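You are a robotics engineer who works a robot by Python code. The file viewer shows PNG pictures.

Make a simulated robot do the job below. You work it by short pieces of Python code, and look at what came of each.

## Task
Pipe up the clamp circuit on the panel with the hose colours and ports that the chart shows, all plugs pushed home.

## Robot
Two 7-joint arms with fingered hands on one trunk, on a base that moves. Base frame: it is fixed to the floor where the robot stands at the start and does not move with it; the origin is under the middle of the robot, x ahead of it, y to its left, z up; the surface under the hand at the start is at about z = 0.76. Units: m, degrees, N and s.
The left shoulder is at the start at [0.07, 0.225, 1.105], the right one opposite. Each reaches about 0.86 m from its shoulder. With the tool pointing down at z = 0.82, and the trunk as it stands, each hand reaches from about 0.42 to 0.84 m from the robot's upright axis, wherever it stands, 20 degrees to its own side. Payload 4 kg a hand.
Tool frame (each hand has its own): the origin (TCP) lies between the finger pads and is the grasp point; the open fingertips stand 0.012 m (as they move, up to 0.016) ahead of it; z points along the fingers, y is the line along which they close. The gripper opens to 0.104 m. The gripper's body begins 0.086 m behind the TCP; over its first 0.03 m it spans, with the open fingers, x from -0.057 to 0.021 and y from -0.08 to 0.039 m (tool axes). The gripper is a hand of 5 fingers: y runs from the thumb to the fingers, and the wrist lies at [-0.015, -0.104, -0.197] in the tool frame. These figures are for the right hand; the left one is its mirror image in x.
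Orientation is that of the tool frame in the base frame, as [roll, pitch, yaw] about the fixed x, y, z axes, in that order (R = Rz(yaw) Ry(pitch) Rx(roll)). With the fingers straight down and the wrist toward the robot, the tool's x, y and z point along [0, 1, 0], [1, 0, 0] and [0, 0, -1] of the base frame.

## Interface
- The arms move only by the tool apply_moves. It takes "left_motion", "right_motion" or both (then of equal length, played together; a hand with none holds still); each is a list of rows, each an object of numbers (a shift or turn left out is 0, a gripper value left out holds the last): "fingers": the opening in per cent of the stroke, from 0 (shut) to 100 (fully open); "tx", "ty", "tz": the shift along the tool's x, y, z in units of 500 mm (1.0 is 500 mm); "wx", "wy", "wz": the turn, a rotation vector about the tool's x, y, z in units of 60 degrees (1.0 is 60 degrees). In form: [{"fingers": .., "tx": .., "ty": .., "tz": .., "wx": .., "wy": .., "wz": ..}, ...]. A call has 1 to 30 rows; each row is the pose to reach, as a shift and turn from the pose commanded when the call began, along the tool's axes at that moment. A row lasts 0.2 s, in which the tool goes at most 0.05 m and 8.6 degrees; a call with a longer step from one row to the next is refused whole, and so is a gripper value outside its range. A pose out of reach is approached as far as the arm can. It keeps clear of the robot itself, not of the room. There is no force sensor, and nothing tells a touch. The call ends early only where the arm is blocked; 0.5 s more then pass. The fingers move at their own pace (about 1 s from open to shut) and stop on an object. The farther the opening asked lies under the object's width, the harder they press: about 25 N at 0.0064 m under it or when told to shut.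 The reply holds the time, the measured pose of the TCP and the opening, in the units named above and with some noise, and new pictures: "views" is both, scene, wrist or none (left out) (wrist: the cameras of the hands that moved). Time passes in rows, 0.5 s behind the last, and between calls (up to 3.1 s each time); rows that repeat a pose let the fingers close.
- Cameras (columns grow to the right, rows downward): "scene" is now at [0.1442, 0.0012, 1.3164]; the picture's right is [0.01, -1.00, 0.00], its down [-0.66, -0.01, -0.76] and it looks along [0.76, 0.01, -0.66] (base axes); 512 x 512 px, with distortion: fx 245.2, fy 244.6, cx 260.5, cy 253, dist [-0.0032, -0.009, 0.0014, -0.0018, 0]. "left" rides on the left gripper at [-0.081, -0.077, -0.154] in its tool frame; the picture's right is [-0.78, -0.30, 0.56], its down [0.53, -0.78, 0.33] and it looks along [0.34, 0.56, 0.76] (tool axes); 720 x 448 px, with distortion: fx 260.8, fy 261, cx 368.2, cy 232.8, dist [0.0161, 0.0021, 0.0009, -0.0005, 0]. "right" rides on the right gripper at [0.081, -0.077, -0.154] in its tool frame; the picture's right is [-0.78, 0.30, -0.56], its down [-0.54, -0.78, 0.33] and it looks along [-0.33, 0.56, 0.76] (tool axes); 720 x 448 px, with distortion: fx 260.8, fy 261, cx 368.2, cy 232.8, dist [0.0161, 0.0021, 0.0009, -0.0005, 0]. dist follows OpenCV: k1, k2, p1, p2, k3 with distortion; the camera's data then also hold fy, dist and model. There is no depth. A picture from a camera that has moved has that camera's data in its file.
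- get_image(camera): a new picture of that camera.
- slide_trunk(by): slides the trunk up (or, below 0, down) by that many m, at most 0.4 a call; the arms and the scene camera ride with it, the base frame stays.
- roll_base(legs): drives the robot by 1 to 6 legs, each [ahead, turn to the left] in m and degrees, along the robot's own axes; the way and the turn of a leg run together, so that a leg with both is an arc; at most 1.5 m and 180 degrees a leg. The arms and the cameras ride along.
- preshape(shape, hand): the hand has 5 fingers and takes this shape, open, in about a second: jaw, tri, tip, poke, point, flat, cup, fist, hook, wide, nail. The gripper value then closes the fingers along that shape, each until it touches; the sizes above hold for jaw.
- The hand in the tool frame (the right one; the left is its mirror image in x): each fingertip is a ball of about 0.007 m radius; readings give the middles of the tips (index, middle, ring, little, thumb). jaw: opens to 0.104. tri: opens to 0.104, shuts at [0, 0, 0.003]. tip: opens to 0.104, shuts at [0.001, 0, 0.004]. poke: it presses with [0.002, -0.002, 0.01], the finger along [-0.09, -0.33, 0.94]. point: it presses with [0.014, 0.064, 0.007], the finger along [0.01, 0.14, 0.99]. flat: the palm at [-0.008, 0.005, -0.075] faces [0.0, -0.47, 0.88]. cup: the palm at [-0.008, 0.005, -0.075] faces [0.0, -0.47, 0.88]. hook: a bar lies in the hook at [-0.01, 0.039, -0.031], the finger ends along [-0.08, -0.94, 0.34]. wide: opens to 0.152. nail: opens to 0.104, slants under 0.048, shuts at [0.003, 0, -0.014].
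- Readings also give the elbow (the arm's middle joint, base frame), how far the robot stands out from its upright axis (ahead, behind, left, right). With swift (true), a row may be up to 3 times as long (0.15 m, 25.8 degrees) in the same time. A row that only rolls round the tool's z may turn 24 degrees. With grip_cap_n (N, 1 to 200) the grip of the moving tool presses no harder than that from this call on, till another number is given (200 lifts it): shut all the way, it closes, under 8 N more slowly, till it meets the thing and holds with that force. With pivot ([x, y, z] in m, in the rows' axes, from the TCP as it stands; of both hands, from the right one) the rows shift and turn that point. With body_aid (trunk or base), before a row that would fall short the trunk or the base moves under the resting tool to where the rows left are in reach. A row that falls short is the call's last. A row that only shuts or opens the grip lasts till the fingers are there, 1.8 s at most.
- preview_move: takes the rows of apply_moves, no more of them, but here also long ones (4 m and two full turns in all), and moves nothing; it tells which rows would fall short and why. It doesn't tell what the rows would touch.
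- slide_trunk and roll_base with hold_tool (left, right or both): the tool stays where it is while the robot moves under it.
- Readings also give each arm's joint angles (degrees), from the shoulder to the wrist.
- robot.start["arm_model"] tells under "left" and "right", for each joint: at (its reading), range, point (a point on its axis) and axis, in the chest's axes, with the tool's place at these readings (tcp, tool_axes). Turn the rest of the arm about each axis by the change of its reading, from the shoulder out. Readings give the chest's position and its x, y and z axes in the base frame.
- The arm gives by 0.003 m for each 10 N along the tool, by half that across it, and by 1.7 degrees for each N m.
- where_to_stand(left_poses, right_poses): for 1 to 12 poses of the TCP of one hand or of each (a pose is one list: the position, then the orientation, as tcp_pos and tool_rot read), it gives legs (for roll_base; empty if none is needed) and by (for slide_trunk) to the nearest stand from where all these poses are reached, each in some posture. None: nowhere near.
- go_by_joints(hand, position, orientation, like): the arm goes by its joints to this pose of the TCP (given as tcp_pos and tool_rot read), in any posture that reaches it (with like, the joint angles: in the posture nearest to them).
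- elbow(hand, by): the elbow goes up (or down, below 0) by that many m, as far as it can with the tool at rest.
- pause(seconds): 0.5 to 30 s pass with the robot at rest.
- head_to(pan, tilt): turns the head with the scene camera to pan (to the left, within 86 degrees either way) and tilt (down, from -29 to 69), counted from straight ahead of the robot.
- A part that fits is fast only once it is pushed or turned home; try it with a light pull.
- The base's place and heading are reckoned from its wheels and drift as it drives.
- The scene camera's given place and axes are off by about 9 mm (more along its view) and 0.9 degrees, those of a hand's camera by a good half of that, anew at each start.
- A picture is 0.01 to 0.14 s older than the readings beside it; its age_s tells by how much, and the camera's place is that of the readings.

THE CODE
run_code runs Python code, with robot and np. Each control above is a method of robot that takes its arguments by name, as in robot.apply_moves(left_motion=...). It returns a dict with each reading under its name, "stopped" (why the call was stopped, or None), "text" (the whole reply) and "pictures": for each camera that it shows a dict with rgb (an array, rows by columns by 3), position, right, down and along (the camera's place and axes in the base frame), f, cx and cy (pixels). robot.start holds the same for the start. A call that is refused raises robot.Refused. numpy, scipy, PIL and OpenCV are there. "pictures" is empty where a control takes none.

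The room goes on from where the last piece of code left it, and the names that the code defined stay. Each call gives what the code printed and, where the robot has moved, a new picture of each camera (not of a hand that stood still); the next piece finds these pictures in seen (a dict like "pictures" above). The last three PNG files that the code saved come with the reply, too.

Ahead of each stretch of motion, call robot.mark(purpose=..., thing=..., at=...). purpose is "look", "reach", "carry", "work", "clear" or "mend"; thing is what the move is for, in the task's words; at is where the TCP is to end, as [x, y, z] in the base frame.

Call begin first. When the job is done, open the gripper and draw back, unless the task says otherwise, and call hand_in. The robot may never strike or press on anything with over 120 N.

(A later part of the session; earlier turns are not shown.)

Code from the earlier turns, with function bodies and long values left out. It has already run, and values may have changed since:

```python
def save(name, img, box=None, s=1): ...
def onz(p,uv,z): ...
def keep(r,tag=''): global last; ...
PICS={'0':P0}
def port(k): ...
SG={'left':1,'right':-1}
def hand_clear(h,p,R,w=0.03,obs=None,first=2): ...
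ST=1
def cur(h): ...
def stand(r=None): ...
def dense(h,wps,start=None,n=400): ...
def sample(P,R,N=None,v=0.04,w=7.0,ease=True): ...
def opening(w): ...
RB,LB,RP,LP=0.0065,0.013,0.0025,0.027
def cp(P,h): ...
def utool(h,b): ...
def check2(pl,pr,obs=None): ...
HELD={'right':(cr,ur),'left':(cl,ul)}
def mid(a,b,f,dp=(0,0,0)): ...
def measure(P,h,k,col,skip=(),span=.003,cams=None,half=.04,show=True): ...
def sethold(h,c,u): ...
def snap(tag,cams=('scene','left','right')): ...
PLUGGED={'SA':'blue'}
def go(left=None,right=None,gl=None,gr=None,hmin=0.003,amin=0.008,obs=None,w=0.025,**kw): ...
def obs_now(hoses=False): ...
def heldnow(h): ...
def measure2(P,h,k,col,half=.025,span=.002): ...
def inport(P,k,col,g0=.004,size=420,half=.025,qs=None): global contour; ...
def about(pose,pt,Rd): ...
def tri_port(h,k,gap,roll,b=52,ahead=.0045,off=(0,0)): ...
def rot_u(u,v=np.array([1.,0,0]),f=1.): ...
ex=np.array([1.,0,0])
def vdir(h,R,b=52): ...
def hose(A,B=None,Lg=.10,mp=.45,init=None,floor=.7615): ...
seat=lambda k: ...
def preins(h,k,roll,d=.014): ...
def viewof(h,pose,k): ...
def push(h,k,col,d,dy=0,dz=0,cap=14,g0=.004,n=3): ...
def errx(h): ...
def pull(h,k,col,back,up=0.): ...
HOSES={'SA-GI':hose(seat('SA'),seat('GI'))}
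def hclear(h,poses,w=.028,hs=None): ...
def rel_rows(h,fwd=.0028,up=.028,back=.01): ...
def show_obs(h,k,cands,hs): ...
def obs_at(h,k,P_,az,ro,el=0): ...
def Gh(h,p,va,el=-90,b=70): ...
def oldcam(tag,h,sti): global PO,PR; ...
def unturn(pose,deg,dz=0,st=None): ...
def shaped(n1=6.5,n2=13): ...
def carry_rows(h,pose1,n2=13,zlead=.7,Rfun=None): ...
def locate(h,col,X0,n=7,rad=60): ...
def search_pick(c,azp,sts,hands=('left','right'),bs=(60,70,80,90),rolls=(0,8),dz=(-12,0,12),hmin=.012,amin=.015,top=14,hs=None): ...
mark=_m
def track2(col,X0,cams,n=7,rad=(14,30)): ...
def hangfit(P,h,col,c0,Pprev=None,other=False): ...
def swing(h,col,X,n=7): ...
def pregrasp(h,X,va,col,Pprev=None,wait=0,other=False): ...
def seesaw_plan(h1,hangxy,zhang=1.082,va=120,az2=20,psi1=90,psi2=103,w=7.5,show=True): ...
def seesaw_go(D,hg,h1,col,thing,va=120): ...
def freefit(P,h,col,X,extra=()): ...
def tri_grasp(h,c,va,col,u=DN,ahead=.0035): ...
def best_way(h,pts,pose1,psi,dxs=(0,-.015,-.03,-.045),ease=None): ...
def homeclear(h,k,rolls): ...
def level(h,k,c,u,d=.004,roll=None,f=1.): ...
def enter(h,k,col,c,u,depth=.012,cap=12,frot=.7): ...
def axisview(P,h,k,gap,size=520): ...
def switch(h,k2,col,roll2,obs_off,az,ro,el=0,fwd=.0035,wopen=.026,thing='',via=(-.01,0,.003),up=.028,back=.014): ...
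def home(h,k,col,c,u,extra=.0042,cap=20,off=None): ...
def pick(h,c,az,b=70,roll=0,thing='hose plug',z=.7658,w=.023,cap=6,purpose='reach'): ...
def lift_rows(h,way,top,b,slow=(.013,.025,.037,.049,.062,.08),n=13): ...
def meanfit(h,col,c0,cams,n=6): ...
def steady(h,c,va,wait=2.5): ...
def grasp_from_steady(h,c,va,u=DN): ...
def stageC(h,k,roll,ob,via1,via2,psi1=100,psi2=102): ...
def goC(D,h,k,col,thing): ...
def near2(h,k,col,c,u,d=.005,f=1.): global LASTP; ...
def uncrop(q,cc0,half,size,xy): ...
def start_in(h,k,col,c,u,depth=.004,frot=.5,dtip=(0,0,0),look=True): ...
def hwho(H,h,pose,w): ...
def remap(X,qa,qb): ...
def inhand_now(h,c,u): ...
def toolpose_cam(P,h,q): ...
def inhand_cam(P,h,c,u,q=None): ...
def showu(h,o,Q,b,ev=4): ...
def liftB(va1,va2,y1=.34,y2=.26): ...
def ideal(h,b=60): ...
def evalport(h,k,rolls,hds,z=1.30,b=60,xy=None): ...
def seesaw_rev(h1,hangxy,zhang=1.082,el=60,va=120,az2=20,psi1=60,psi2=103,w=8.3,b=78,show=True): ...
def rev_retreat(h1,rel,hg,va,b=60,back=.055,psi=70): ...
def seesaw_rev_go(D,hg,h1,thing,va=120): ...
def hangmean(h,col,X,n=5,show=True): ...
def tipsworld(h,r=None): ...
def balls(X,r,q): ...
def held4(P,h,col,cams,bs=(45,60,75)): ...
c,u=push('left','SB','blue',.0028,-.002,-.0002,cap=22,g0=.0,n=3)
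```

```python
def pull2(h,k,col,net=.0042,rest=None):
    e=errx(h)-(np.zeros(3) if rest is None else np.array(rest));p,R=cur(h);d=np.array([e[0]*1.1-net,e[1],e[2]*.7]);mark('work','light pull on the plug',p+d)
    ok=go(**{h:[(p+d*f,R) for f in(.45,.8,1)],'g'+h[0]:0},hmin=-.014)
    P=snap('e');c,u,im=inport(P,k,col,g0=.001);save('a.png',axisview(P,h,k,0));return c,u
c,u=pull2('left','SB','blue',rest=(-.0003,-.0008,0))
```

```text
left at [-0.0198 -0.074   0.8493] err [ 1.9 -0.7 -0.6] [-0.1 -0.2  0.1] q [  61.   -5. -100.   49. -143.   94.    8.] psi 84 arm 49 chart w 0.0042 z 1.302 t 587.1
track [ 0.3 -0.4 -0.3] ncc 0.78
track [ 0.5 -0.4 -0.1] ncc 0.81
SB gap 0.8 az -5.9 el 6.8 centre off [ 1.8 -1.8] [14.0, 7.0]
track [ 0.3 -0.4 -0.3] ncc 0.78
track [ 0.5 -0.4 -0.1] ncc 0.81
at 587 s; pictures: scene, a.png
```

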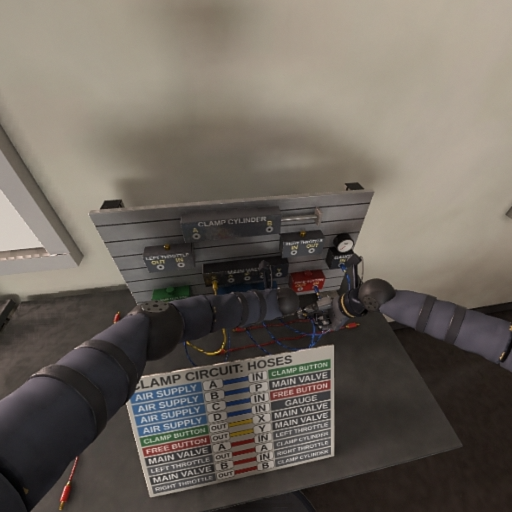

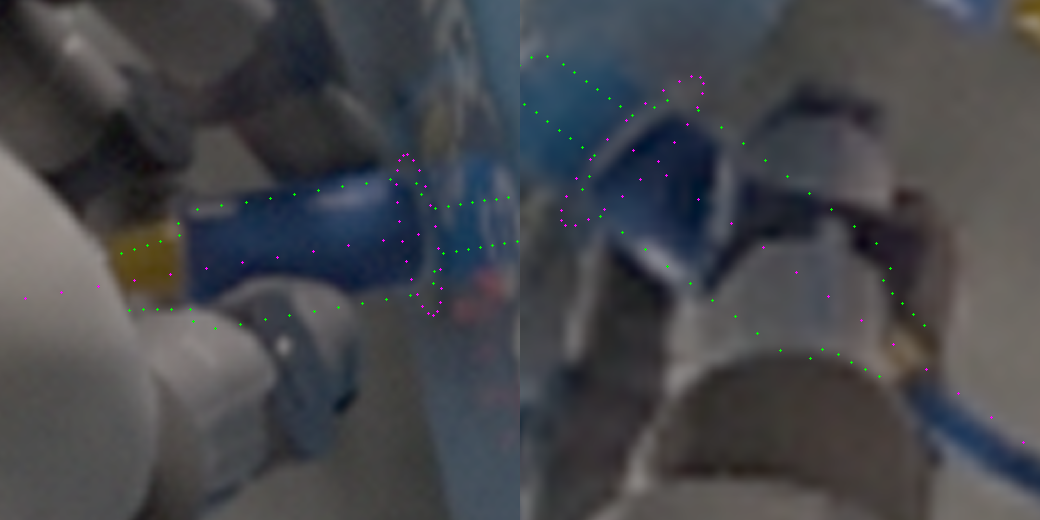

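```python
PLUGGED['SB']='blue';P=snap('g');save('a.png',held4(P,'right','blue',('right',),bs=(38,48)));print([last['right_fingertips'][i] for i in(0,1,4)])
u_=utool('right',45);u_[1]=-.2;print(HELD['right'])
homeclear('right','P',(20,30,40))
H0=hose(seat('SB'),heldnow('right'));HP=hose(seat('SB'),seat('P'));print(HP[::3].round(3))
show_obs('left','P',[([-.115,.175,dz],29,48,0) for dz in(0.0,.02,.04)],list(HOSES.values())+[HP])
```

```text
right 38 [3.4 1.2 4.6] z0 -0.3 b 34.9 yaw -14.5 [53.0] tot 45
right 48 [ 1.6 -2.8  7.6] z0 5.6 b 38.6 yaw -1.9 [25.0] tot 24
[[0.0092, 0.009, 0.0046], [-0.008, 0.0075, 0.0045], [-0.0032, -0.0103, 0.0031]]
(array([0.0034, 0.0012, 0.0046]), array([ 0.5538, -0.2505,  0.7941]))
20 [(1, 2, 'mv'), (0, 5, 'mv'), (6, 14, 'mv'), (4, 14, 'mv')] camera [(68, 'cyl'), (59, 'cyl')]
30 [(1, 2, 'mv'), (0, 5, 'mv'), (6, 14, 'mv'), (4, 14, 'mv')] camera [(68, 'cyl'), (59, 'cyl')]
40 [(1, 2, 'mv'), (0, 5, 'mv'), (6, 14, 'mv'), (4, 14, 'mv')] camera [(68, 'cyl'), (59, 'cyl')]
[[-0.034 -0.072  0.848]
 [-0.092 -0.072  0.833]
 [-0.151 -0.078  0.824]
 [-0.195 -0.093  0.859]
 [-0.183 -0.103  0.915]
 [-0.133 -0.102  0.949]
 [-0.074 -0.098  0.961]]
[-0.115, 0.175, 0.0] 29 48 0 d 0.32 elev 33 graze 18 [573. 329.] hand 54 hose 66 [  83.   63. -115.  122. -137.   45.   -2.] 20..116(e122)
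[-0.115, 0.175, 0.02] 29 48 0 d 0.33 elev 36 graze 18 [553. 318.] hand 62 hose 77 [  87.   64. -117.  124. -134.   46.   -3.] 16..116(e124)
[-0.115, 0.175, 0.04] 29 48 0 d 0.35 elev 39 graze 17 [536. 309.] hand 71 hose 88 [  92.   65. -119.  126. -130.   47.   -4.] 16..112(e126)
at 587 s; pictures: a.png
```

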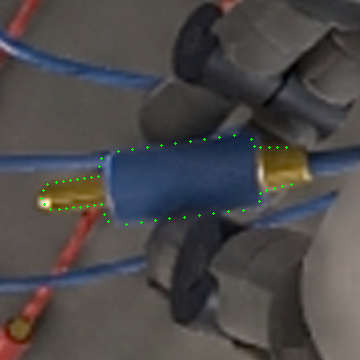

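```python
def switch_plan(h,k2,roll2,ob,way1,way2,fwd=.002,up=.03,back=.012,delay=6,psi1=100,psi2=95,wopen=.024):
    o='left' if h=='right' else 'right';t2=preins(o,k2,roll2);n0,w1=rel_rows(h,fwd,up,back)
    d1=dense(h,[w1]+[mid(w1,ob,f) [:1]and(np.array(P_,float),mid(w1,ob,f)[1]) for P_,f in way1]+[ob],start=n0)
    d2=dense(o,[(np.array(P_,float),mid(cur(o),t2,f)[1]) for P_,f in way2]+[t2])
    A=[n0]*3+sample(*d1,v=.03);B=[cur(o)]*delay+sample(*d2,v=.03);n=max(len(A),len(B))
    A=[n0]*3+sample(*d1,v=.03,N=n-3);B=[cur(o)]*delay+sample(*d2,v=.03,N=n-delay);D={h:A,o:B}
    check2(D['left'],D['right']);print('hose',hclear(h,D[h],wopen),hclear(o,D[o],.013))
    print('room',[int(1e3*hand_clear(h,*x,wopen,obs_now())[0]) for x in A],[int(1e3*hand_clear(o,*x,.013,obs_now())[0]) for x in B]);return D
def switch_go(D,h,k2,col,thing,wopen=.024):
    o='left' if h=='right' else 'right';mark('carry',thing,D[o][-1][0])
    if go(left=D['left'],right=D['right'],**{'g'+h[0]:opening(wopen),'g'+o[0]:0},hmin=-.003,grip_cap_n=6,w=.018):
        P=snap('m1');c,u,im,qs=measure(P,o,k2,col);save('a.png',im);inhand_cam(P,o,c,u,q=qs[0]);return c,u
ob=obs_at('left','P',[-.115,.175,.015],29,48)
D=switch_plan('left','P',30,ob,[([-.06,-.07,.96],.05),([-.08,-.04,1.01],.3),([-.10,.03,1.01],.75)],[([-.105,-.19,.95],.3),([-.075,-.125,.968],.8)],delay=8,wopen=.022)
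```

```text
left n 19 min mg 10 arm 49 hand 11 minq6 51 end q [  69.   66.  -96.  124. -134.   51.  -11.]
right n 19 min mg 19 arm 73 hand 43 minq6 46 end q [  70.    3.  -98.   83. -145.   96.   28.]
sep 29
hose [13, 13, 13, 15, 17, 13, 17, 20, 33, 37, 41, 36, 34, 37, 46, 58, 67, 71, 74] [28, 28, 28, 28, 28, 28, 28, 28, 36, 49, 68, 83, 90, 96, 101, 102, 90, 76, 68]
room [1, 1, 1, 2, 6, 26, 26, 30, 35, 41, 50, 51, 54, 57, 65, 75, 71, 63, 60] [68, 68, 68, 68, 68, 68, 68, 68, 62, 53, 45, 45, 46, 49, 54, 60, 62, 50, 44]
at 587 s; pictures: none, as the robot has not moved
```

```python
D=switch_plan('left','P',30,ob,[([-.06,-.07,.96],.05),([-.08,-.04,1.01],.3),([-.10,.03,1.01],.75)],[([-.105,-.19,.95],.3),([-.075,-.125,.968],.8)],delay=10,wopen=.022)
r=switch_go(D,'left','P','blue','blue plug to main valve P',wopen=.022)
if r is not None: c,u=r
```

```text
left n 21 min mg 9 arm 49 hand 11 minq6 51 end q [  69.   66.  -96.  124. -134.   51.  -11.]
right n 21 min mg 19 arm 73 hand 43 minq6 46 end q [  70.    3.  -98.   83. -145.   96.   28.]
sep 29
hose [13, 13, 13, 15, 19, 12, 20, 17, 25, 33, 38, 41, 37, 34, 35, 41, 50, 60, 68, 71, 74] [28, 28, 28, 28, 28, 28, 28, 28, 28, 28, 36, 49, 68, 83, 90, 96, 101, 102, 90, 76, 68]
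room [1, 1, 1, 1, 5, 21, 26, 28, 31, 36, 42, 50, 51, 53, 56, 60, 69, 75, 69, 63, 60] [68, 68, 68, 68, 68, 68, 68, 68, 68, 68, 62, 53, 45, 45, 46, 49, 54, 60, 62, 50, 44]
left at [-0.115   0.079   0.9779] err [-1.2  0.5  0.6] [-0.1 -0.1 -0.1] q [  75.   66. -104.  124. -134.   49.   -8.] psi 99 arm 108 chart w 0.0206 z 1.303 t 591.8
right at [-0.0462 -0.0937  0.964 ] err [1.5 0.1 0.9] [-0.3 -0.  -0.1] q [  67.    3.  -94.   83. -149.   98.   25.] psi 79 arm 81 chart w 0.0028 z 1.303 t 591.8
right RI MA P MB Y FO shift [ 0.8 -1.2 -0.4] [-0.05  0.02  0.1 ] res 0.16
left LO LI MA P MB Y FO shift [-0.2  0.2 -0.4] [-0.02 -0.04  0.1 ] res 0.51
tip-port mm [-14.   -0.7   5.3] az -0.5 el 5.7 vs held [-0.  -0.7  5.3] [57.0, 44.0]
in hand [ 3.9 -0.8  1.8] z0 -2.7 b 40.3 yaw -16.8 tips(i,m,t) s [ 3.  -8.8 -0.7] v [  2.9 -11.   -6.2] y [ 9.2  8.1 -9.5] hand-cmd [ 1.5 -1.5 -0.3]
at 592 s; pictures: scene, right, left, a.png
```

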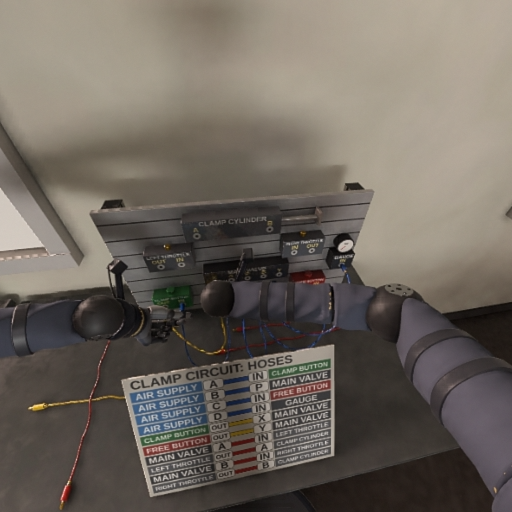

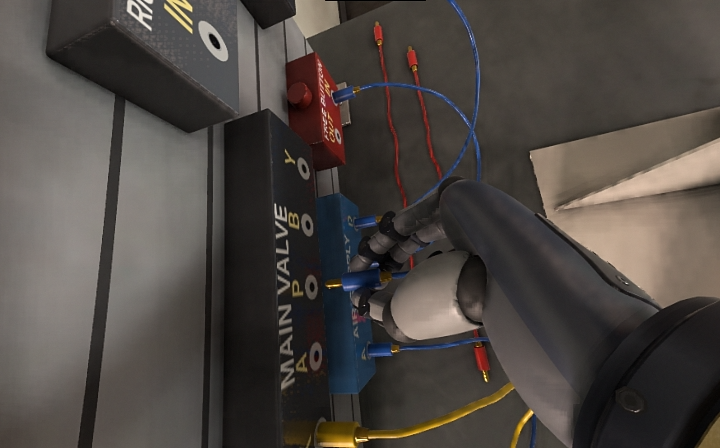

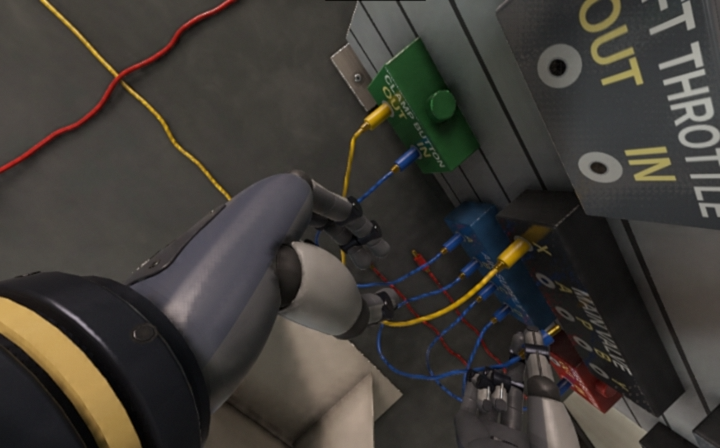

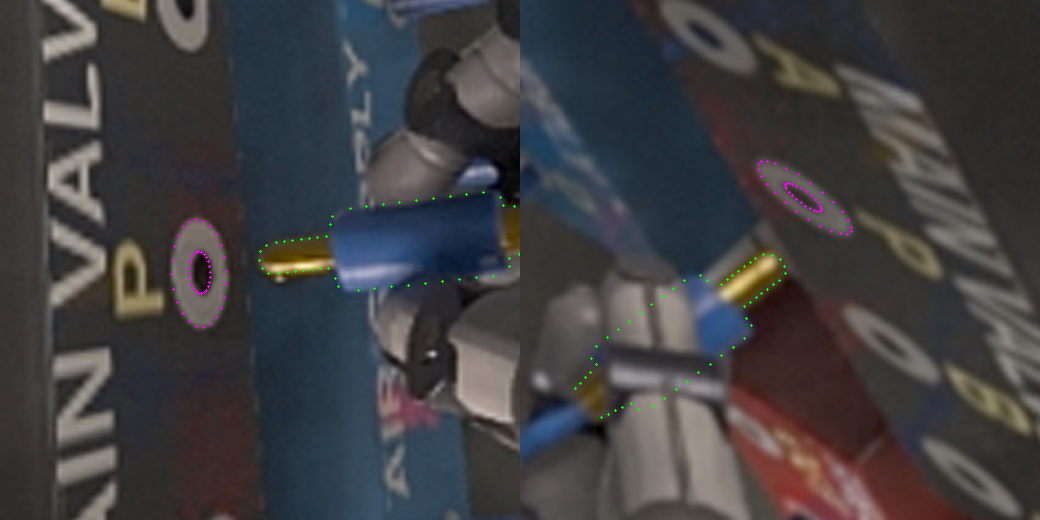

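```python
r=near2('right','P','blue',c,u,d=.005)
if r is not None: c,u=r;_=inhand_cam(PICS['n'],'right',c,u)
```

```text
right at [-0.0374 -0.0933  0.962 ] err [ 0.6 -0.5 -0.3] [ 0.1  0.1 -0.2] q [  70.    2.  -95.   78. -140.   96.   21.] psi 82 arm 100 chart w 0.0028 z 1.303 t 592.8
track [ 0.1 -0.3 -0.3] ncc 0.98
track [-0.3 -0.2  0.1] ncc 0.99
ball-port mm [-7.1 -0.7 -2.7] az 0.0 el -3.0 [50.0, 36.0]
track [ 0.1 -0.3 -0.3] ncc 0.98
track [-0.3 -0.2  0.1] ncc 0.99
in hand [ 3.5 -0.4  2.9] z0 -1.4 b 38.9 yaw -16.1 tips(i,m,t) s [ 2.6 -8.9 -1.1] v [  4.  -10.2  -5.3] y [ 8.8  7.7 -9.9] hand-cmd [ 1.4 -2.1 -0.9]
at 593 s; pictures: scene, right, a.png
```

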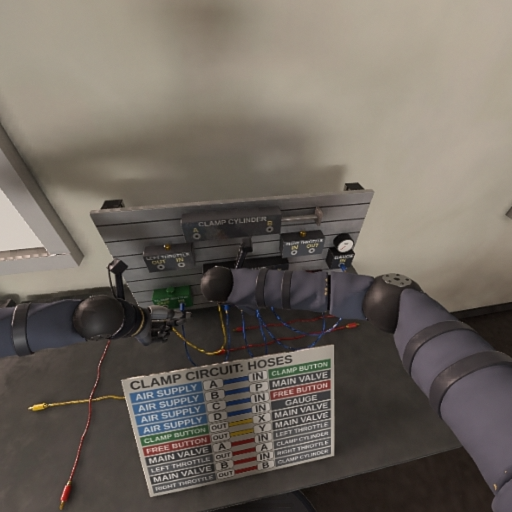

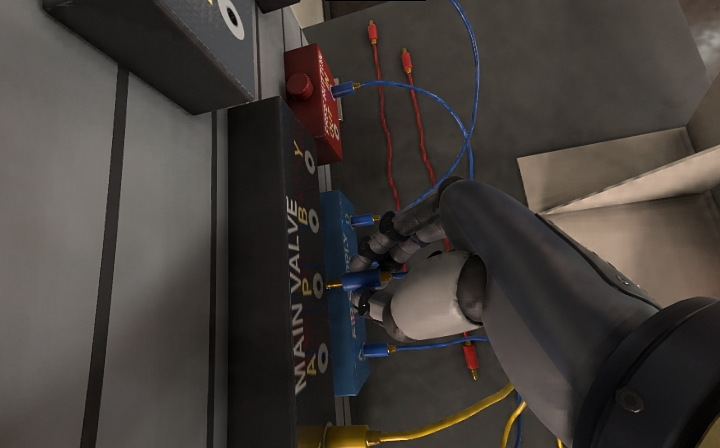

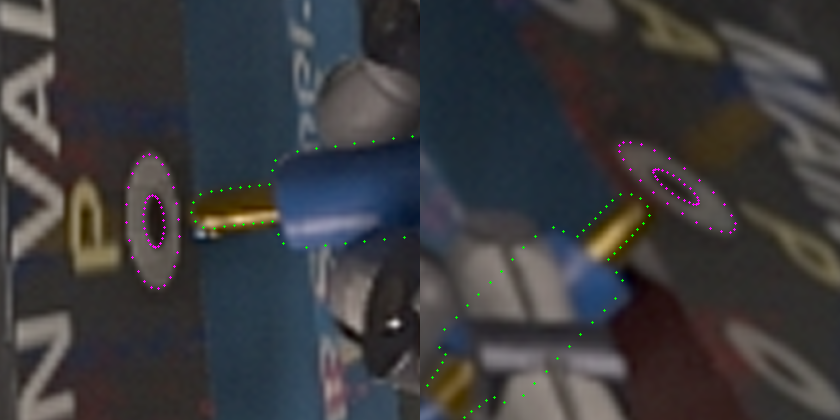

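```python
def closer(h,k,col,c,u,d=.002,f=.7,dtip=(0,0,0)):
    sethold(h,c+np.array(dtip),u);p1=about(cur(h),c+LP*u,rot_u(u,f=f));tipt=HELD[h][0]+LP*HELD[h][1]
    tgt=(port(k)-[d,0,0]-p1[1]@tipt,p1[1]);p0=cur(h)
    if not go(**{h:[mid(p0,tgt,.6),tgt],'g'+h[0]:0},w=.013,hmin=-.002): return None
    P=snap('n');c2,u2,im=measure2(P,h,k,col,half=.022);save('a.png',im);c0,u0=heldnow(h)
    u=u2*.6+u0*.4;u/=np.linalg.norm(u);tip=(c2+LP*u2)*.85+(c0+LP*u0)*.15;return tip-LP*u,u
c,u=closer('right','P','blue',c,u,dtip=(0,-.0001,-.0004))
```

```text
right at [-0.0347 -0.0926  0.964 ] err [ 0.9 -0.2 -0.2] [-0.   0.1 -0.1] q [  70.    1.  -95.   78. -141.   96.   22.] psi 82 arm 99 chart w 0.0028 z 1.303 t 593.5
track [-0.4 -0.2 -0.3] ncc 0.98
track [-0.2 -0.  -0.1] ncc 0.99
ball-port mm [-5.1 -0.  -0.4] az -0.2 el -2.2 [48.0, 37.0]
at 594 s; pictures: scene, a.png
```

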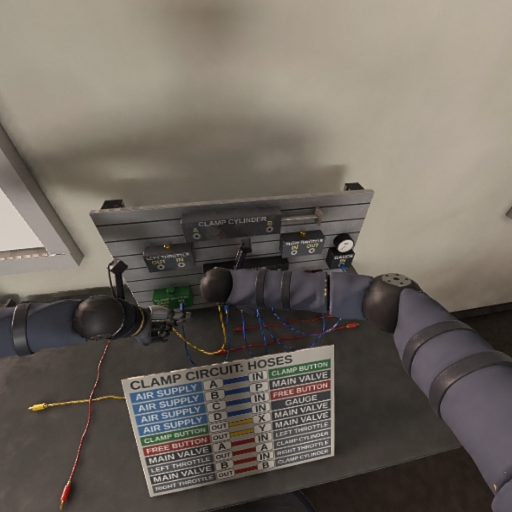

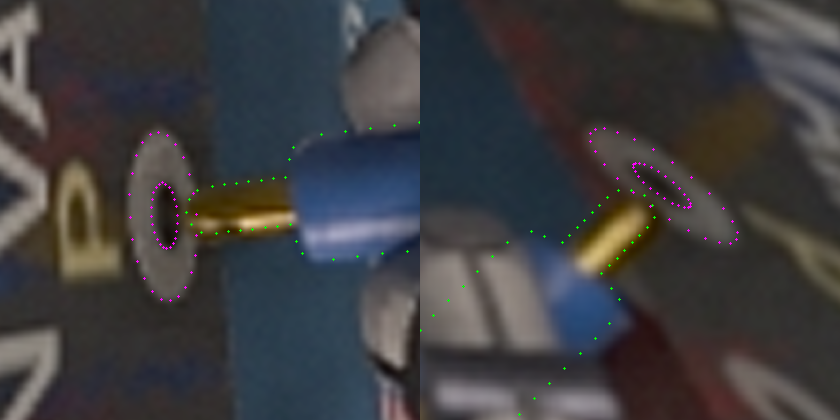

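```python
def start_in(h,k,col,c,u,depth=.004,frot=.5,dtip=(0,0,0),look=True):
    sethold(h,c+np.array(dtip),u);R=rot_u(u,f=frot)@cur(h)[1];ct,ut=HELD[h];uu=R@ut;rows=[];d0=(c+LP*u-port(k))[0]
    for d in[x for x in(-.003,-.001,.001,.0025,.005) if d0+.0008<x<depth-.001]+[depth]:
        f=np.clip((d-.0005)/.007,0,1);w=uu*(1-f)+ex*f;rows.append((port(k)+d*ex-LP*w-R@ct,R))
    ok=go(**{h:rows,'g'+h[0]:0},hmin=-.002,w=.01)
    P=snap('e');c,u,im=inport(P,k,col,g0=.016-depth);save('a.png',axisview(P,h,k,max(0,port(k)[0]-c[0]-LB)));inhand_cam(P,h,c,u);return c,u
K=port('P');c,u=start_in('right','P','blue',c,u,depth=.009,frot=.7)
```

```text
right at [-0.0233 -0.0926  0.9636] err [-2.  -2.2 -0. ] [-0.3  0.2 -0.2] q [  71.    1.  -96.   76. -142.   94.   21.] psi 83 arm 98 chart w 0.0014 z 1.302 t 595.0
track [-0.2  0.4 -0.2] ncc 0.97
track [ 0.1 -0.1  0.3] ncc 0.98
P gap 8.6 az 2.0 el -1.4 centre off [-0.8  0.5] [28.0, 21.0]
track [-0.2  0.4 -0.2] ncc 0.97
track [ 0.1 -0.2  0.3] ncc 0.98
track [-0.2  0.3 -0.2] ncc 0.97
track [ 0.1 -0.2  0.3] ncc 0.98
in hand [2.8 0.3 2.1] z0 -1.7 b 36.1 yaw -17.0 tips(i,m,t) s [ 2.7 -7.4  0.7] v [  2.3 -10.4  -4.7] y [ 10.4   7.  -10.6] hand-cmd [-1.5 -2.7 -0.5]
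at 595 s; pictures: scene, right, a.png
```

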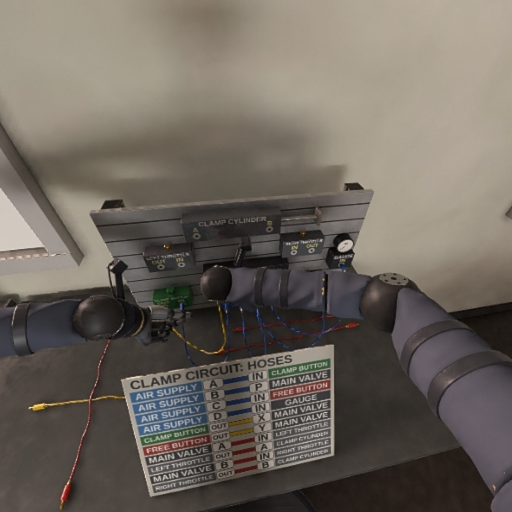

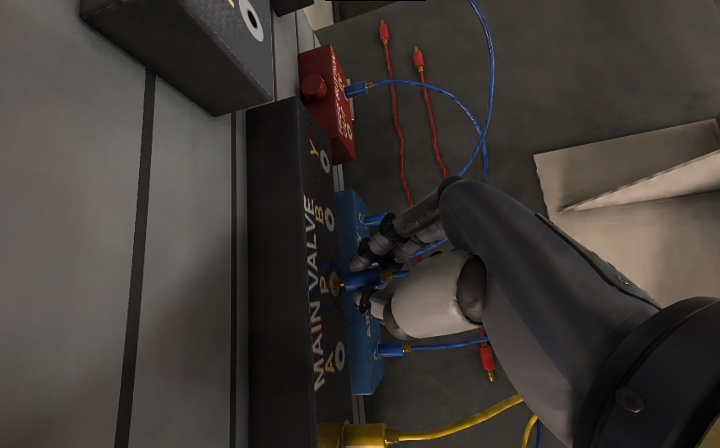

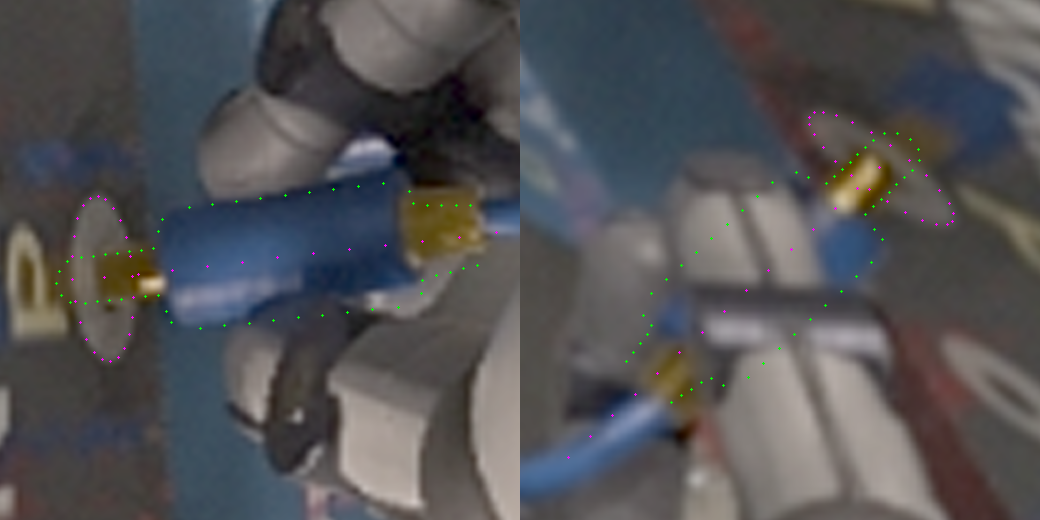

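```python
c,u=push('right','P','blue',.004,.0022,-.0004,cap=12,g0=.005,n=3)
save('a.png',axisview(PICS['e'],'right','P',max(0,K[0]-c[0]-LB)));_=inhand_cam(PICS['e'],'right',c,u)
```

```text
right at [-0.0193 -0.0904  0.9632] err [-3.6 -2.9  0.1] [-0.3  0.3 -0.5] q [  71.    0.  -96.   74. -142.   94.   21.] psi 83 arm 100 chart w 0.0000 z 1.303 t 596.2
track [-0.2  0.2 -0.4] ncc 0.95
track [-0.4 -0.4  0.3] ncc 0.98
P gap 6.1 az 2.4 el -2.6 centre off [-1.  1.] [28.0, 17.0]
track [-0.2  0.2 -0.4] ncc 0.95
track [-0.4 -0.4  0.3] ncc 0.98
track [-0.2  0.2 -0.4] ncc 0.95
track [-0.4 -0.4  0.3] ncc 0.98
in hand [3.8 0.9 0.8] z0 -4.7 b 34.8 yaw -16.8 tips(i,m,t) s [ 3.5 -6.6  0.6] v [  2.4 -10.7  -6.5] y [ 9.2  4.4 -8.4] hand-cmd [-2.4 -3.9 -0.8]
at 596 s; pictures: scene, right, a.png
```

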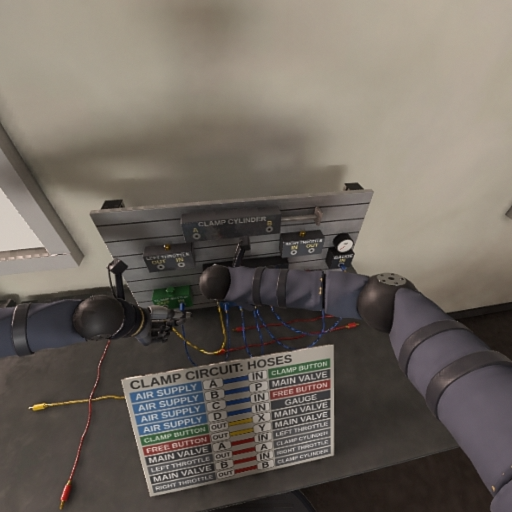

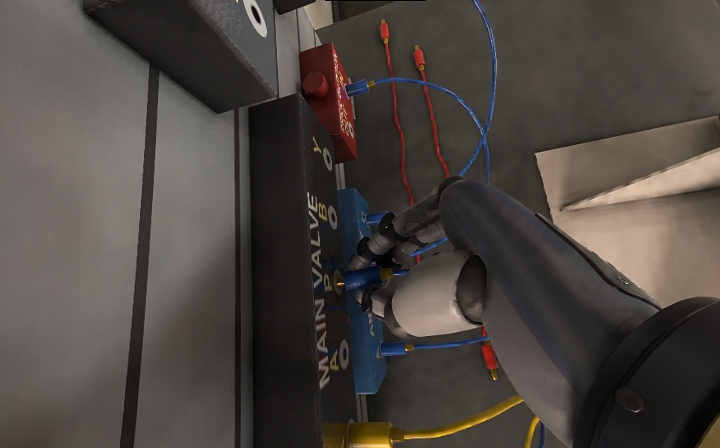

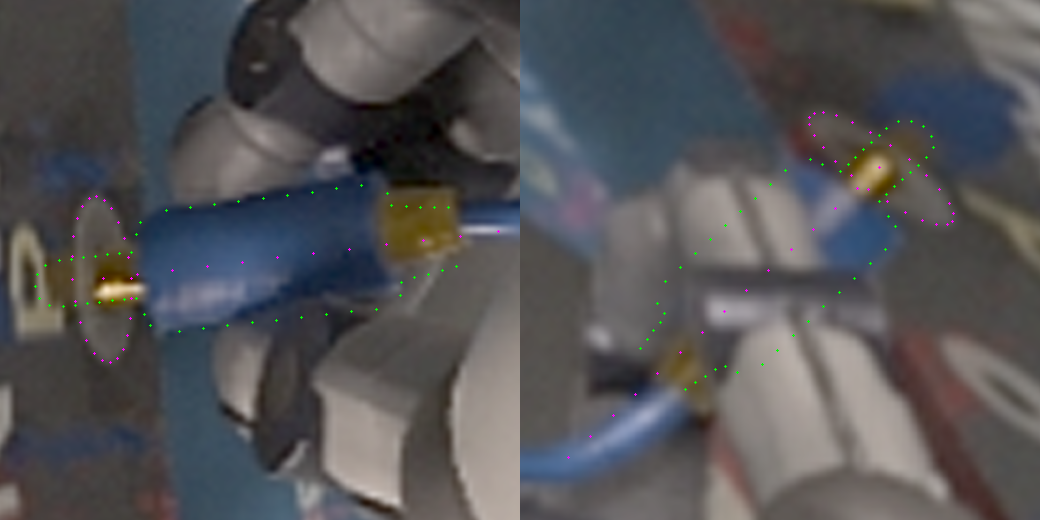

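```python
def regrip_open(h,k,col,gap,roll,b=58,ahead=.003,off=(0,0),relax=None,w=.024):
    p,R=cur(h);e=errx(h)*.7 if relax is None else np.array(relax);r1=(p+e,R);t=tri_port(h,k,gap,roll,b=b,ahead=ahead,off=off)
    rows=[r1,r1]+sample(*dense(h,[t],start=r1),w=7,v=.01,N=3,ease=False)+[t]
    mark('mend','re-grip the %s plug'%col,t[0])
    if not go(**{h:rows,'g'+h[0]:[opening(w)]},hmin=-.008,grip_cap_n=7,w=.018): return None
    P=snap('e');c,u,im=inport(P,k,col,g0=gap,size=520,half=.03);save('a.png',im);ct,ut,p_,R_=inhand_cam(P,h,c,u);return c,u,ct,ut
c,u,ct,ut=regrip_open('right','P','blue',.006,30,b=58,ahead=.004,off=(.0012,0))
```

```text
right at [-0.0249 -0.0963  0.9655] err [-0.6 -1.3 -1.4] [-0.  -0.2 -0.1] q [  74.   11.  -94.   83. -133.   80.   -4.] psi 85 arm 119 chart w 0.0256 z 1.302 t 598.6
track [-0.4  0.2 -0.4] ncc 0.75
track [-0.3 -0.1 -0.2] ncc 0.94
P gap 6.6 az 2.4 el 2.7 centre off [-0.8 -1. ] [24.0, 17.0]
track [-0.4  0.2 -0.4] ncc 0.75
track [-0.3 -0.  -0.2] ncc 0.94
in hand [ 3.  -0.2  4.5] z0 2.7 b 59.1 yaw -3.2 tips(i,m,t) s [  3.7 -10.9  -2. ] v [ 2.7 -5.8  0.4] y [ 19.   19.1 -19.7] hand-cmd [ 0.3 -1.7 -1.8]
at 599 s; pictures: scene, right, a.png
```

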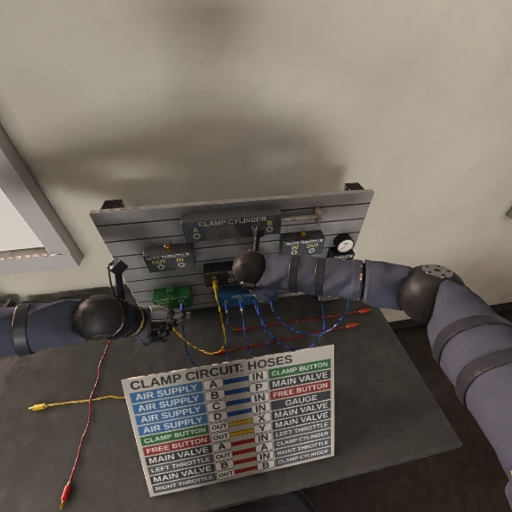

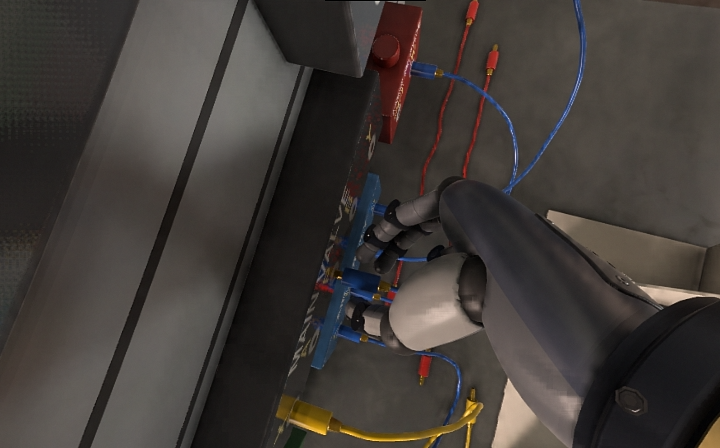

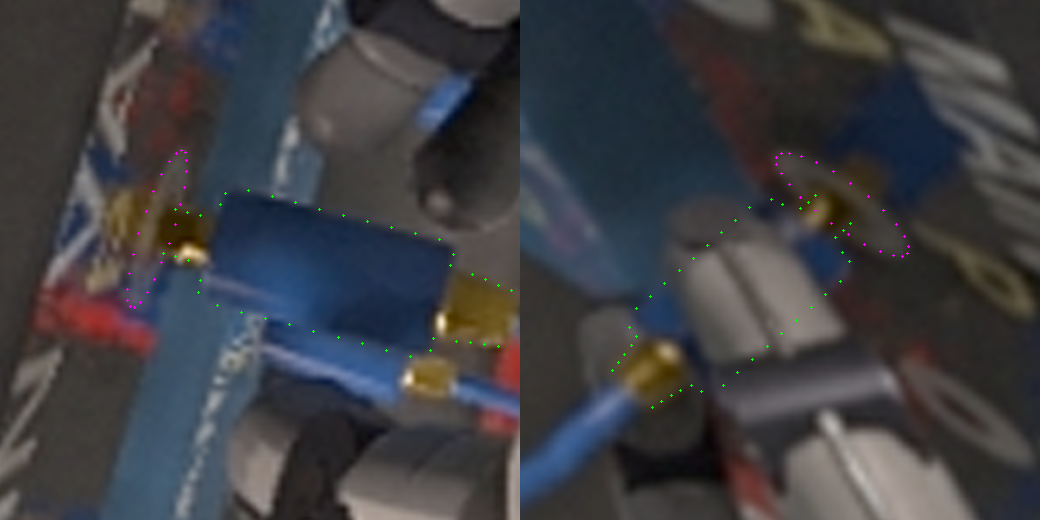

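```python
def home2(h,k,col,c,u,over=.008,cap=22,fy=.0028,fv=.0014,close=0,pre=(0,0,0)):
    K=port(k);gap=K[0]-c[0]-LB;p,R=cur(h);p=p+np.array(pre);v=vdir(h,R,56);v[0]=0;ty=R[:,1].copy();ty[0]=0;off=np.r_[0,np.clip((K-c)[1:],-.0015,.0015)]
    e0=min(0,errx(h)[0]+.0005);T=gap+over+e0;free=max(0,gap-.006);n=int(np.ceil(T/.0033));rows=[(p,R)]*close
    for i,s in enumerate(np.linspace(0,T,n+1)[1:]):
        f=np.clip((s-free-e0)/.0075,0,1);rows.append((p+off*min(1,.7+.3*i)+s*ex-f*(fy*ty+fv*v),R))
    mark('work','push %s plug home'%col,rows[-1][0])
    ok=go(**{h:rows,'g'+h[0]:0},grip_cap_n=cap,hmin=-.016,w=.013)
    P=snap('e');c,u,im=inport(P,k,col,g0=.001);save('a.png',axisview(P,h,k,0));inhand_cam(P,h,c,u);return c,u
p,R=cur('right');t=(p+.0007*vdir('right',R,58),R)
ok=go(right=[t]*4,gr=[opening(.022),0,0,0],hmin=-.006,grip_cap_n=12,w=.013);ft=np.array(last['right_fingertips']);print(ft[[0,1,4]])
if ok and min(ft[0,1],ft[1,1])-ft[4,1]>.019: c,u=home2('right','P','blue',c,u,over=.0075)
```

```text
right at [-0.0249 -0.0967  0.9661] err [-0.2 -0.9 -1. ] [-0.  -0.2 -0.1] q [  74.   11.  -94.   83. -133.   81.   -4.] psi 85 arm 120 chart w 0.0082 z 1.302 t 600.8
[[ 0.0091  0.0099  0.0029]
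 [-0.0083  0.0103  0.0048]
 [-0.0002 -0.0115  0.0028]]
right at [-0.0108 -0.0928  0.9673] err [-4.9 -5.7 -1. ] [-0.3  0.2 -0.4] q [  74.   10.  -94.   80. -132.   80.   -5.] psi 85 arm 111 cyl w 0.0048 z 1.302 t 602.3
track [-0.7  1.  -0.1] ncc 0.58
track [-0.1 -0.1 -0. ] ncc 0.89
P gap 0.2 az -1.7 el 0.1 centre off [ 0.6 -0. ] [7.0, 11.0]
track [-0.7  1.  -0.1] ncc 0.59
track [-0.1 -0.1 -0. ] ncc 0.89
track [-0.7  1.  -0.1] ncc 0.59
track [-0.1 -0.1 -0. ] ncc 0.89
in hand [-0.1 -0.9  4.7] z0 4.8 b 58.9 yaw 1.3 tips(i,m,t) s [ 7.7 -3.7 -2.5] v [ 5.6 -2.4  0.4] y [ 8.5 10.6 -9.5] hand-cmd [-4.8 -5.4 -1.4]
at 602 s; pictures: scene, right, a.png
```

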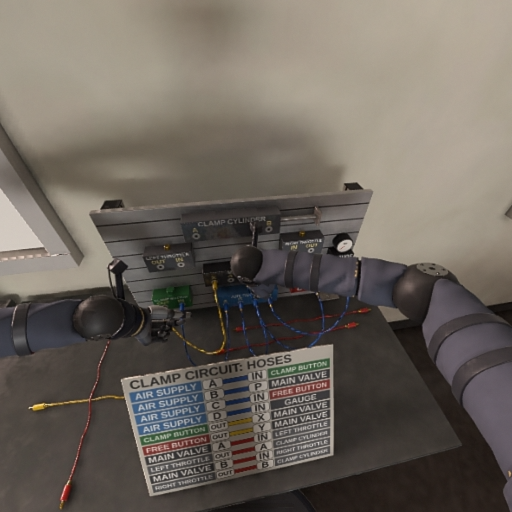

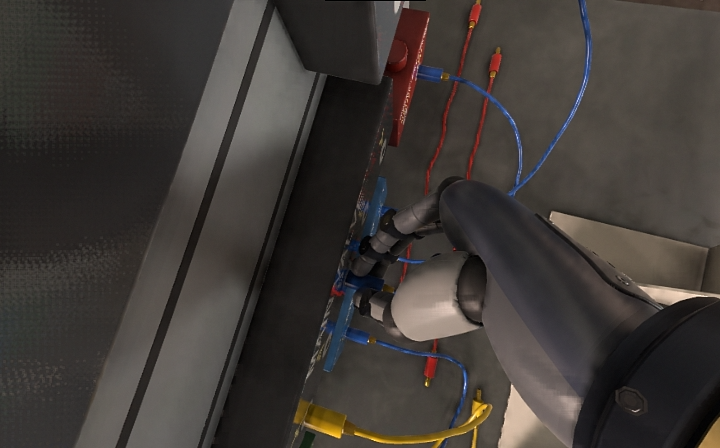

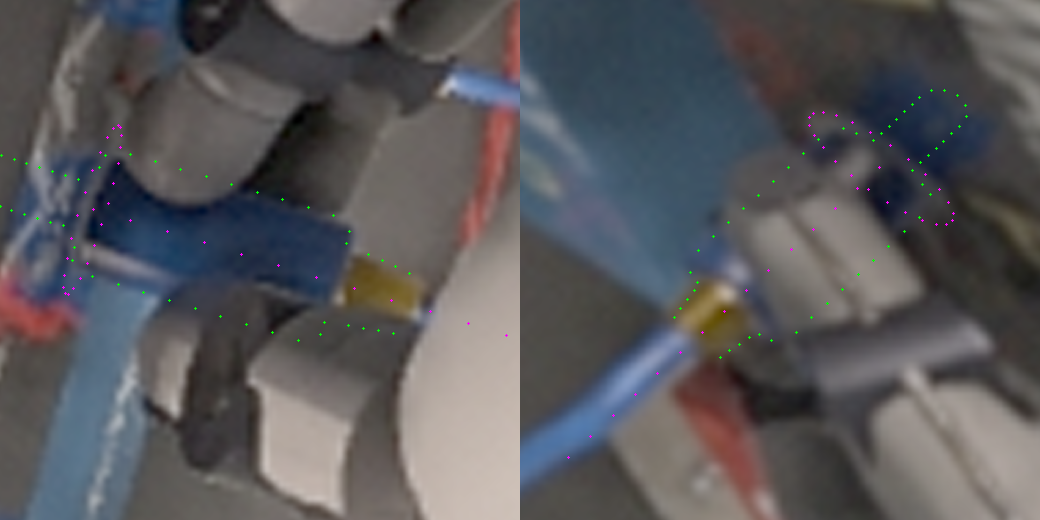

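```python
c,u=pull2('right','P','blue',net=.005,rest=(-.0003,-.0015,-.001))
```

```text
right at [-0.0208 -0.097   0.9674] err [ 4.5 -1.   0.7] [-0.1 -0.5 -0.1] q [  74.   10.  -94.   82. -133.   80.   -4.] psi 85 arm 113 cyl w 0.0047 z 1.303 t 603.2
track [-0.7  0.5 -0.6] ncc 0.60
track [-0.  -0.  -0.1] ncc 0.88
P gap -0.5 az -1.8 el -1.9 centre off [0.5 0.5] [7.0, 15.0]
track [-0.7  0.5 -0.6] ncc 0.60
track [-0.  -0.  -0.1] ncc 0.88
at 603 s; pictures: scene, a.png
```

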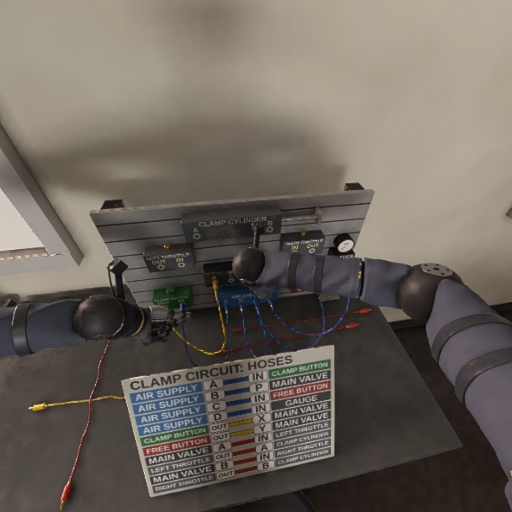

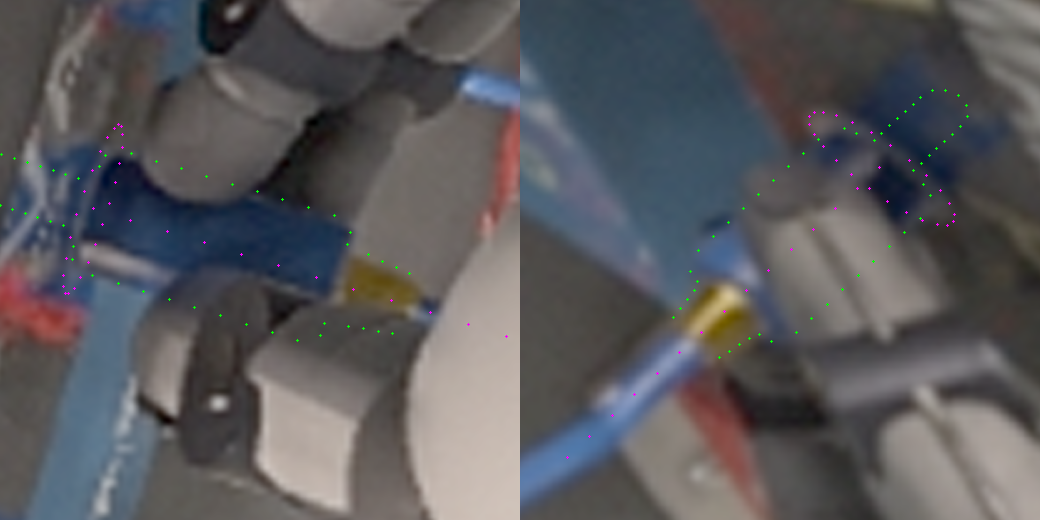

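```python
PLUGGED['P']='blue';HOSES['SB-P']=HP
Pg=PICS['h'];print(ST)
st=stand();qs=cp(snap('s',cams=('scene',)),'scene')
print(onz(qs,[65,493],.766),onz(qs,[117,320],.766),onz(qs,[38,408],.766))
sts=[(st[0],st[1],hd,1.30) for hd in(-10.3,0)]
search_pick([-.385,.359],177,sts,hands=('left',),dz=(0,),rolls=(0,),top=10)
search_pick([.03,.40],0,sts,hands=('left',),dz=(0,),rolls=(0,),top=10)
for h in SG:
    evalport(h,'MA',(0,10,20),(0,-10),b=55);evalport(h,'LI',(15,30,45),(0,-10),b=55)
```

```text
6
[-0.3849  0.3608  0.766 ] [0.0533 0.3503 0.766 ] [-0.1945  0.493   0.766 ]
32
120 left az 177 b 60 roll 0 st [ -0.62  -0.02 -10.3    1.3 ] br 0 psi 60..156 hand 129 chart hose 255 arm 140 q [-16.  62. -25.  76. 107. -76. -95.]
120 left az 177 b 60 roll 0 st [ -0.62  -0.02 -10.3    1.3 ] br 1 psi 60..160 hand 129 chart hose 255 arm 141 q [-13.  64. -31.  76. -70.  73.  84.]
120 left az 177 b 60 roll 0 st [-0.62 -0.02  0.    1.3 ] br 0 psi 56..148 hand 129 chart hose 255 arm 139 q [ 14.  60. -55.  73. 108. -77. -93.]
120 left az 177 b 60 roll 0 st [-0.62 -0.02  0.    1.3 ] br 1 psi 56..148 hand 129 chart hose 255 arm 139 q [ 14.  60. -55.  73. -72.  77.  87.]
120 left az 177 b 70 roll 0 st [ -0.62  -0.02 -10.3    1.3 ] br 0 psi 52..156 hand 129 chart hose 259 arm 155 q [-29.  59.  -9.  83. 101. -71. -99.]
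120 left az 177 b 70 roll 0 st [ -0.62  -0.02 -10.3    1.3 ] br 1 psi 52..160 hand 129 chart hose 259 arm 155 q [-28.  61. -13.  83. -75.  68.  80.]
120 left az 177 b 70 roll 0 st [-0.62 -0.02  0.    1.3 ] br 0 psi 48..148 hand 129 chart hose 259 arm 154 q [ -0.  61. -38.  81. 102. -71. -96.]
120 left az 177 b 70 roll 0 st [-0.62 -0.02  0.    1.3 ] br 1 psi 48..148 hand 129 chart hose 259 arm 154 q [ -0.  61. -38.  81. -78.  71.  84.]
120 left az 177 b 80 roll 0 st [ -0.62  -0.02 -10.3    1.3 ] br 0 psi 44..152 hand 129 chart hose 264 arm 164 q [ -39.   53.    4.   89.   97.  -67. -105.]
120 left az 177 b 80 roll 0 st [ -0.62  -0.02 -10.3    1.3 ] br 1 psi 44..160 hand 129 chart hose 264 arm 165 q [-39.  56.   1.  89. -80.  65.  75.]
10
120 left az 0 b 60 roll 0 st [ -0.62  -0.02 -10.3    1.3 ] br 0 psi 4..108 hand 45 panel hose 101 arm 103 q [ 24.  33. -30.  52.  -8. -58. 136.]
120 left az 0 b 60 roll 0 st [ -0.62  -0.02 -10.3    1.3 ] br 1 psi 4..144 hand 45 panel hose 101 arm 110 q [  53.   43. -103.   52. -152.   53.  -13.]
120 left az 0 b 60 roll 0 st [-0.62 -0.02  0.    1.3 ] br 0 psi 4..124 hand 45 panel hose 101 arm 95 q [ 41.  23. -54.  37.  -2. -54. 140.]
120 left az 0 b 60 roll 0 st [-0.62 -0.02  0.    1.3 ] br 1 psi 4..140 hand 45 panel hose 101 arm 108 q [  55.   26. -102.   37. -151.   50.  -22.]
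120 left az 0 b 70 roll 0 st [ -0.62  -0.02 -10.3    1.3 ] br 0 psi 4..144 hand 44 panel hose 104 arm 89 q [ 36.  37. -55.  47.  14. -62. 134.]
120 left az 0 b 70 roll 0 st [ -0.62  -0.02 -10.3    1.3 ] br 1 psi 4..144 hand 44 panel hose 104 arm 86 q [  52.   41.  -94.   47. -144.   57.  -32.]
120 left az 0 b 70 roll 0 st [-0.62 -0.02  0.    1.3 ] br 0 psi 4..140 hand 44 panel hose 104 arm 86 q [ 48.  20. -65.  27.  14. -56. 130.]
120 left az 0 b 70 roll 0 st [-0.62 -0.02  0.    1.3 ] br 1 psi 4..140 hand 44 panel hose 104 arm 86 q [  56.   21.  -99.   27. -140.   52.  -42.]
114 left az 0 b 80 roll 0 st [ -0.62  -0.02 -10.3    1.3 ] br 0 psi 4..144 hand 34 panel hose 108 arm 61 q [ 43.  34. -58.  37.  22. -65. 122.]
114 left az 0 b 80 roll 0 st [ -0.62  -0.02 -10.3    1.3 ] br 1 psi 4..144 hand 34 panel hose 108 arm 59 q [  53.   36.  -91.   37. -135.   60.  -49.]
left MA roll 0 [(7, 10, 'pX'), (4, 12, 'pP')] open 3 hose [14, 12] [(0, '100..112(e68)', '92..104(e60)'), (-10, '108..132(e79)', '104..132(e73)')]
left MA roll 10 [(8, 8, 'pX'), (7, 8, 'pX')] open 1 hose [11, 10] [(0, '84..128(e75)', '72..124(e68)'), (-10, '96..132(e86)', '88..132(e80)')]
left MA roll 20 [(8, 2, 'pX'), (2, 5, 'pX')] open -2 hose [9, 3] [(0, '68..136(e82)', '68..136(e75)'), (-10, '80..132(e92)', '72..132(e87)')]
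left LI roll 15 [(4, 16, 'lt'), (3, 19, 'lt')] open 91 hose [99, 101] [(0, '92..136(e102)', '84..136(e96)'), (-10, '96..128(e112)', '92..128(e106)')]
left LI roll 30 [(4, 16, 'lt'), (3, 19, 'lt')] open 96 hose [104, 105] [(0, '68..132(e107)', '60..132(e101)'), (-10, '72..124(e116)', '68..124(e110)')]
left LI roll 45 [(4, 16, 'lt'), (3, 19, 'lt')] open 94 hose [102, 101] [(0, '40..128(e110)', '40..128(e104)'), (-10, '44..120(e119)', '40..120(e113)')]
right MA roll 0 [(7, 10, 'pP'), (4, 12, 'pX')] open 3 hose [14, 12] [(0, '100..132(e79)', '96..132(e72)'), (-10, '92..96(e68)', '-(e59)')]
right MA roll 10 [(8, 8, 'pP'), (7, 8, 'pP')] open 1 hose [11, 10] [(0, '88..136(e85)', '76..136(e79)'), (-10, '72..116(e75)', '72..112(e67)')]
right MA roll 20 [(8, 2, 'pP'), (2, 5, 'pP')] open -2 hose [4, 2] [(0, '68..136(e91)', '68..136(e84)'), (-10, '68..132(e80)', '68..128(e73)')]
right LI roll 15 [(4, 16, 'lt'), (3, 21, 'lt')] open 79 hose [90, 89] [(0, '92..108(e70)', '84..96(e63)'), (-10, '-(e57)', '-(e47)')]
right LI roll 30 [(4, 16, 'lt'), (7, 21, 'lt')] open 73 hose [86, 84] [(0, '68..136(e81)', '56..132(e74)'), (-10, '-(e70)', '-(e61)')]
right LI roll 45 [(4, 16, 'lt'), (7, 21, 'lt')] open 64 hose [78, 75] [(0, '48..144(e90)', '48..144(e83)'), (-10, '48..124(e79)', '48..116(e71)')]
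at 603 s; pictures: none, as the robot has not moved
```

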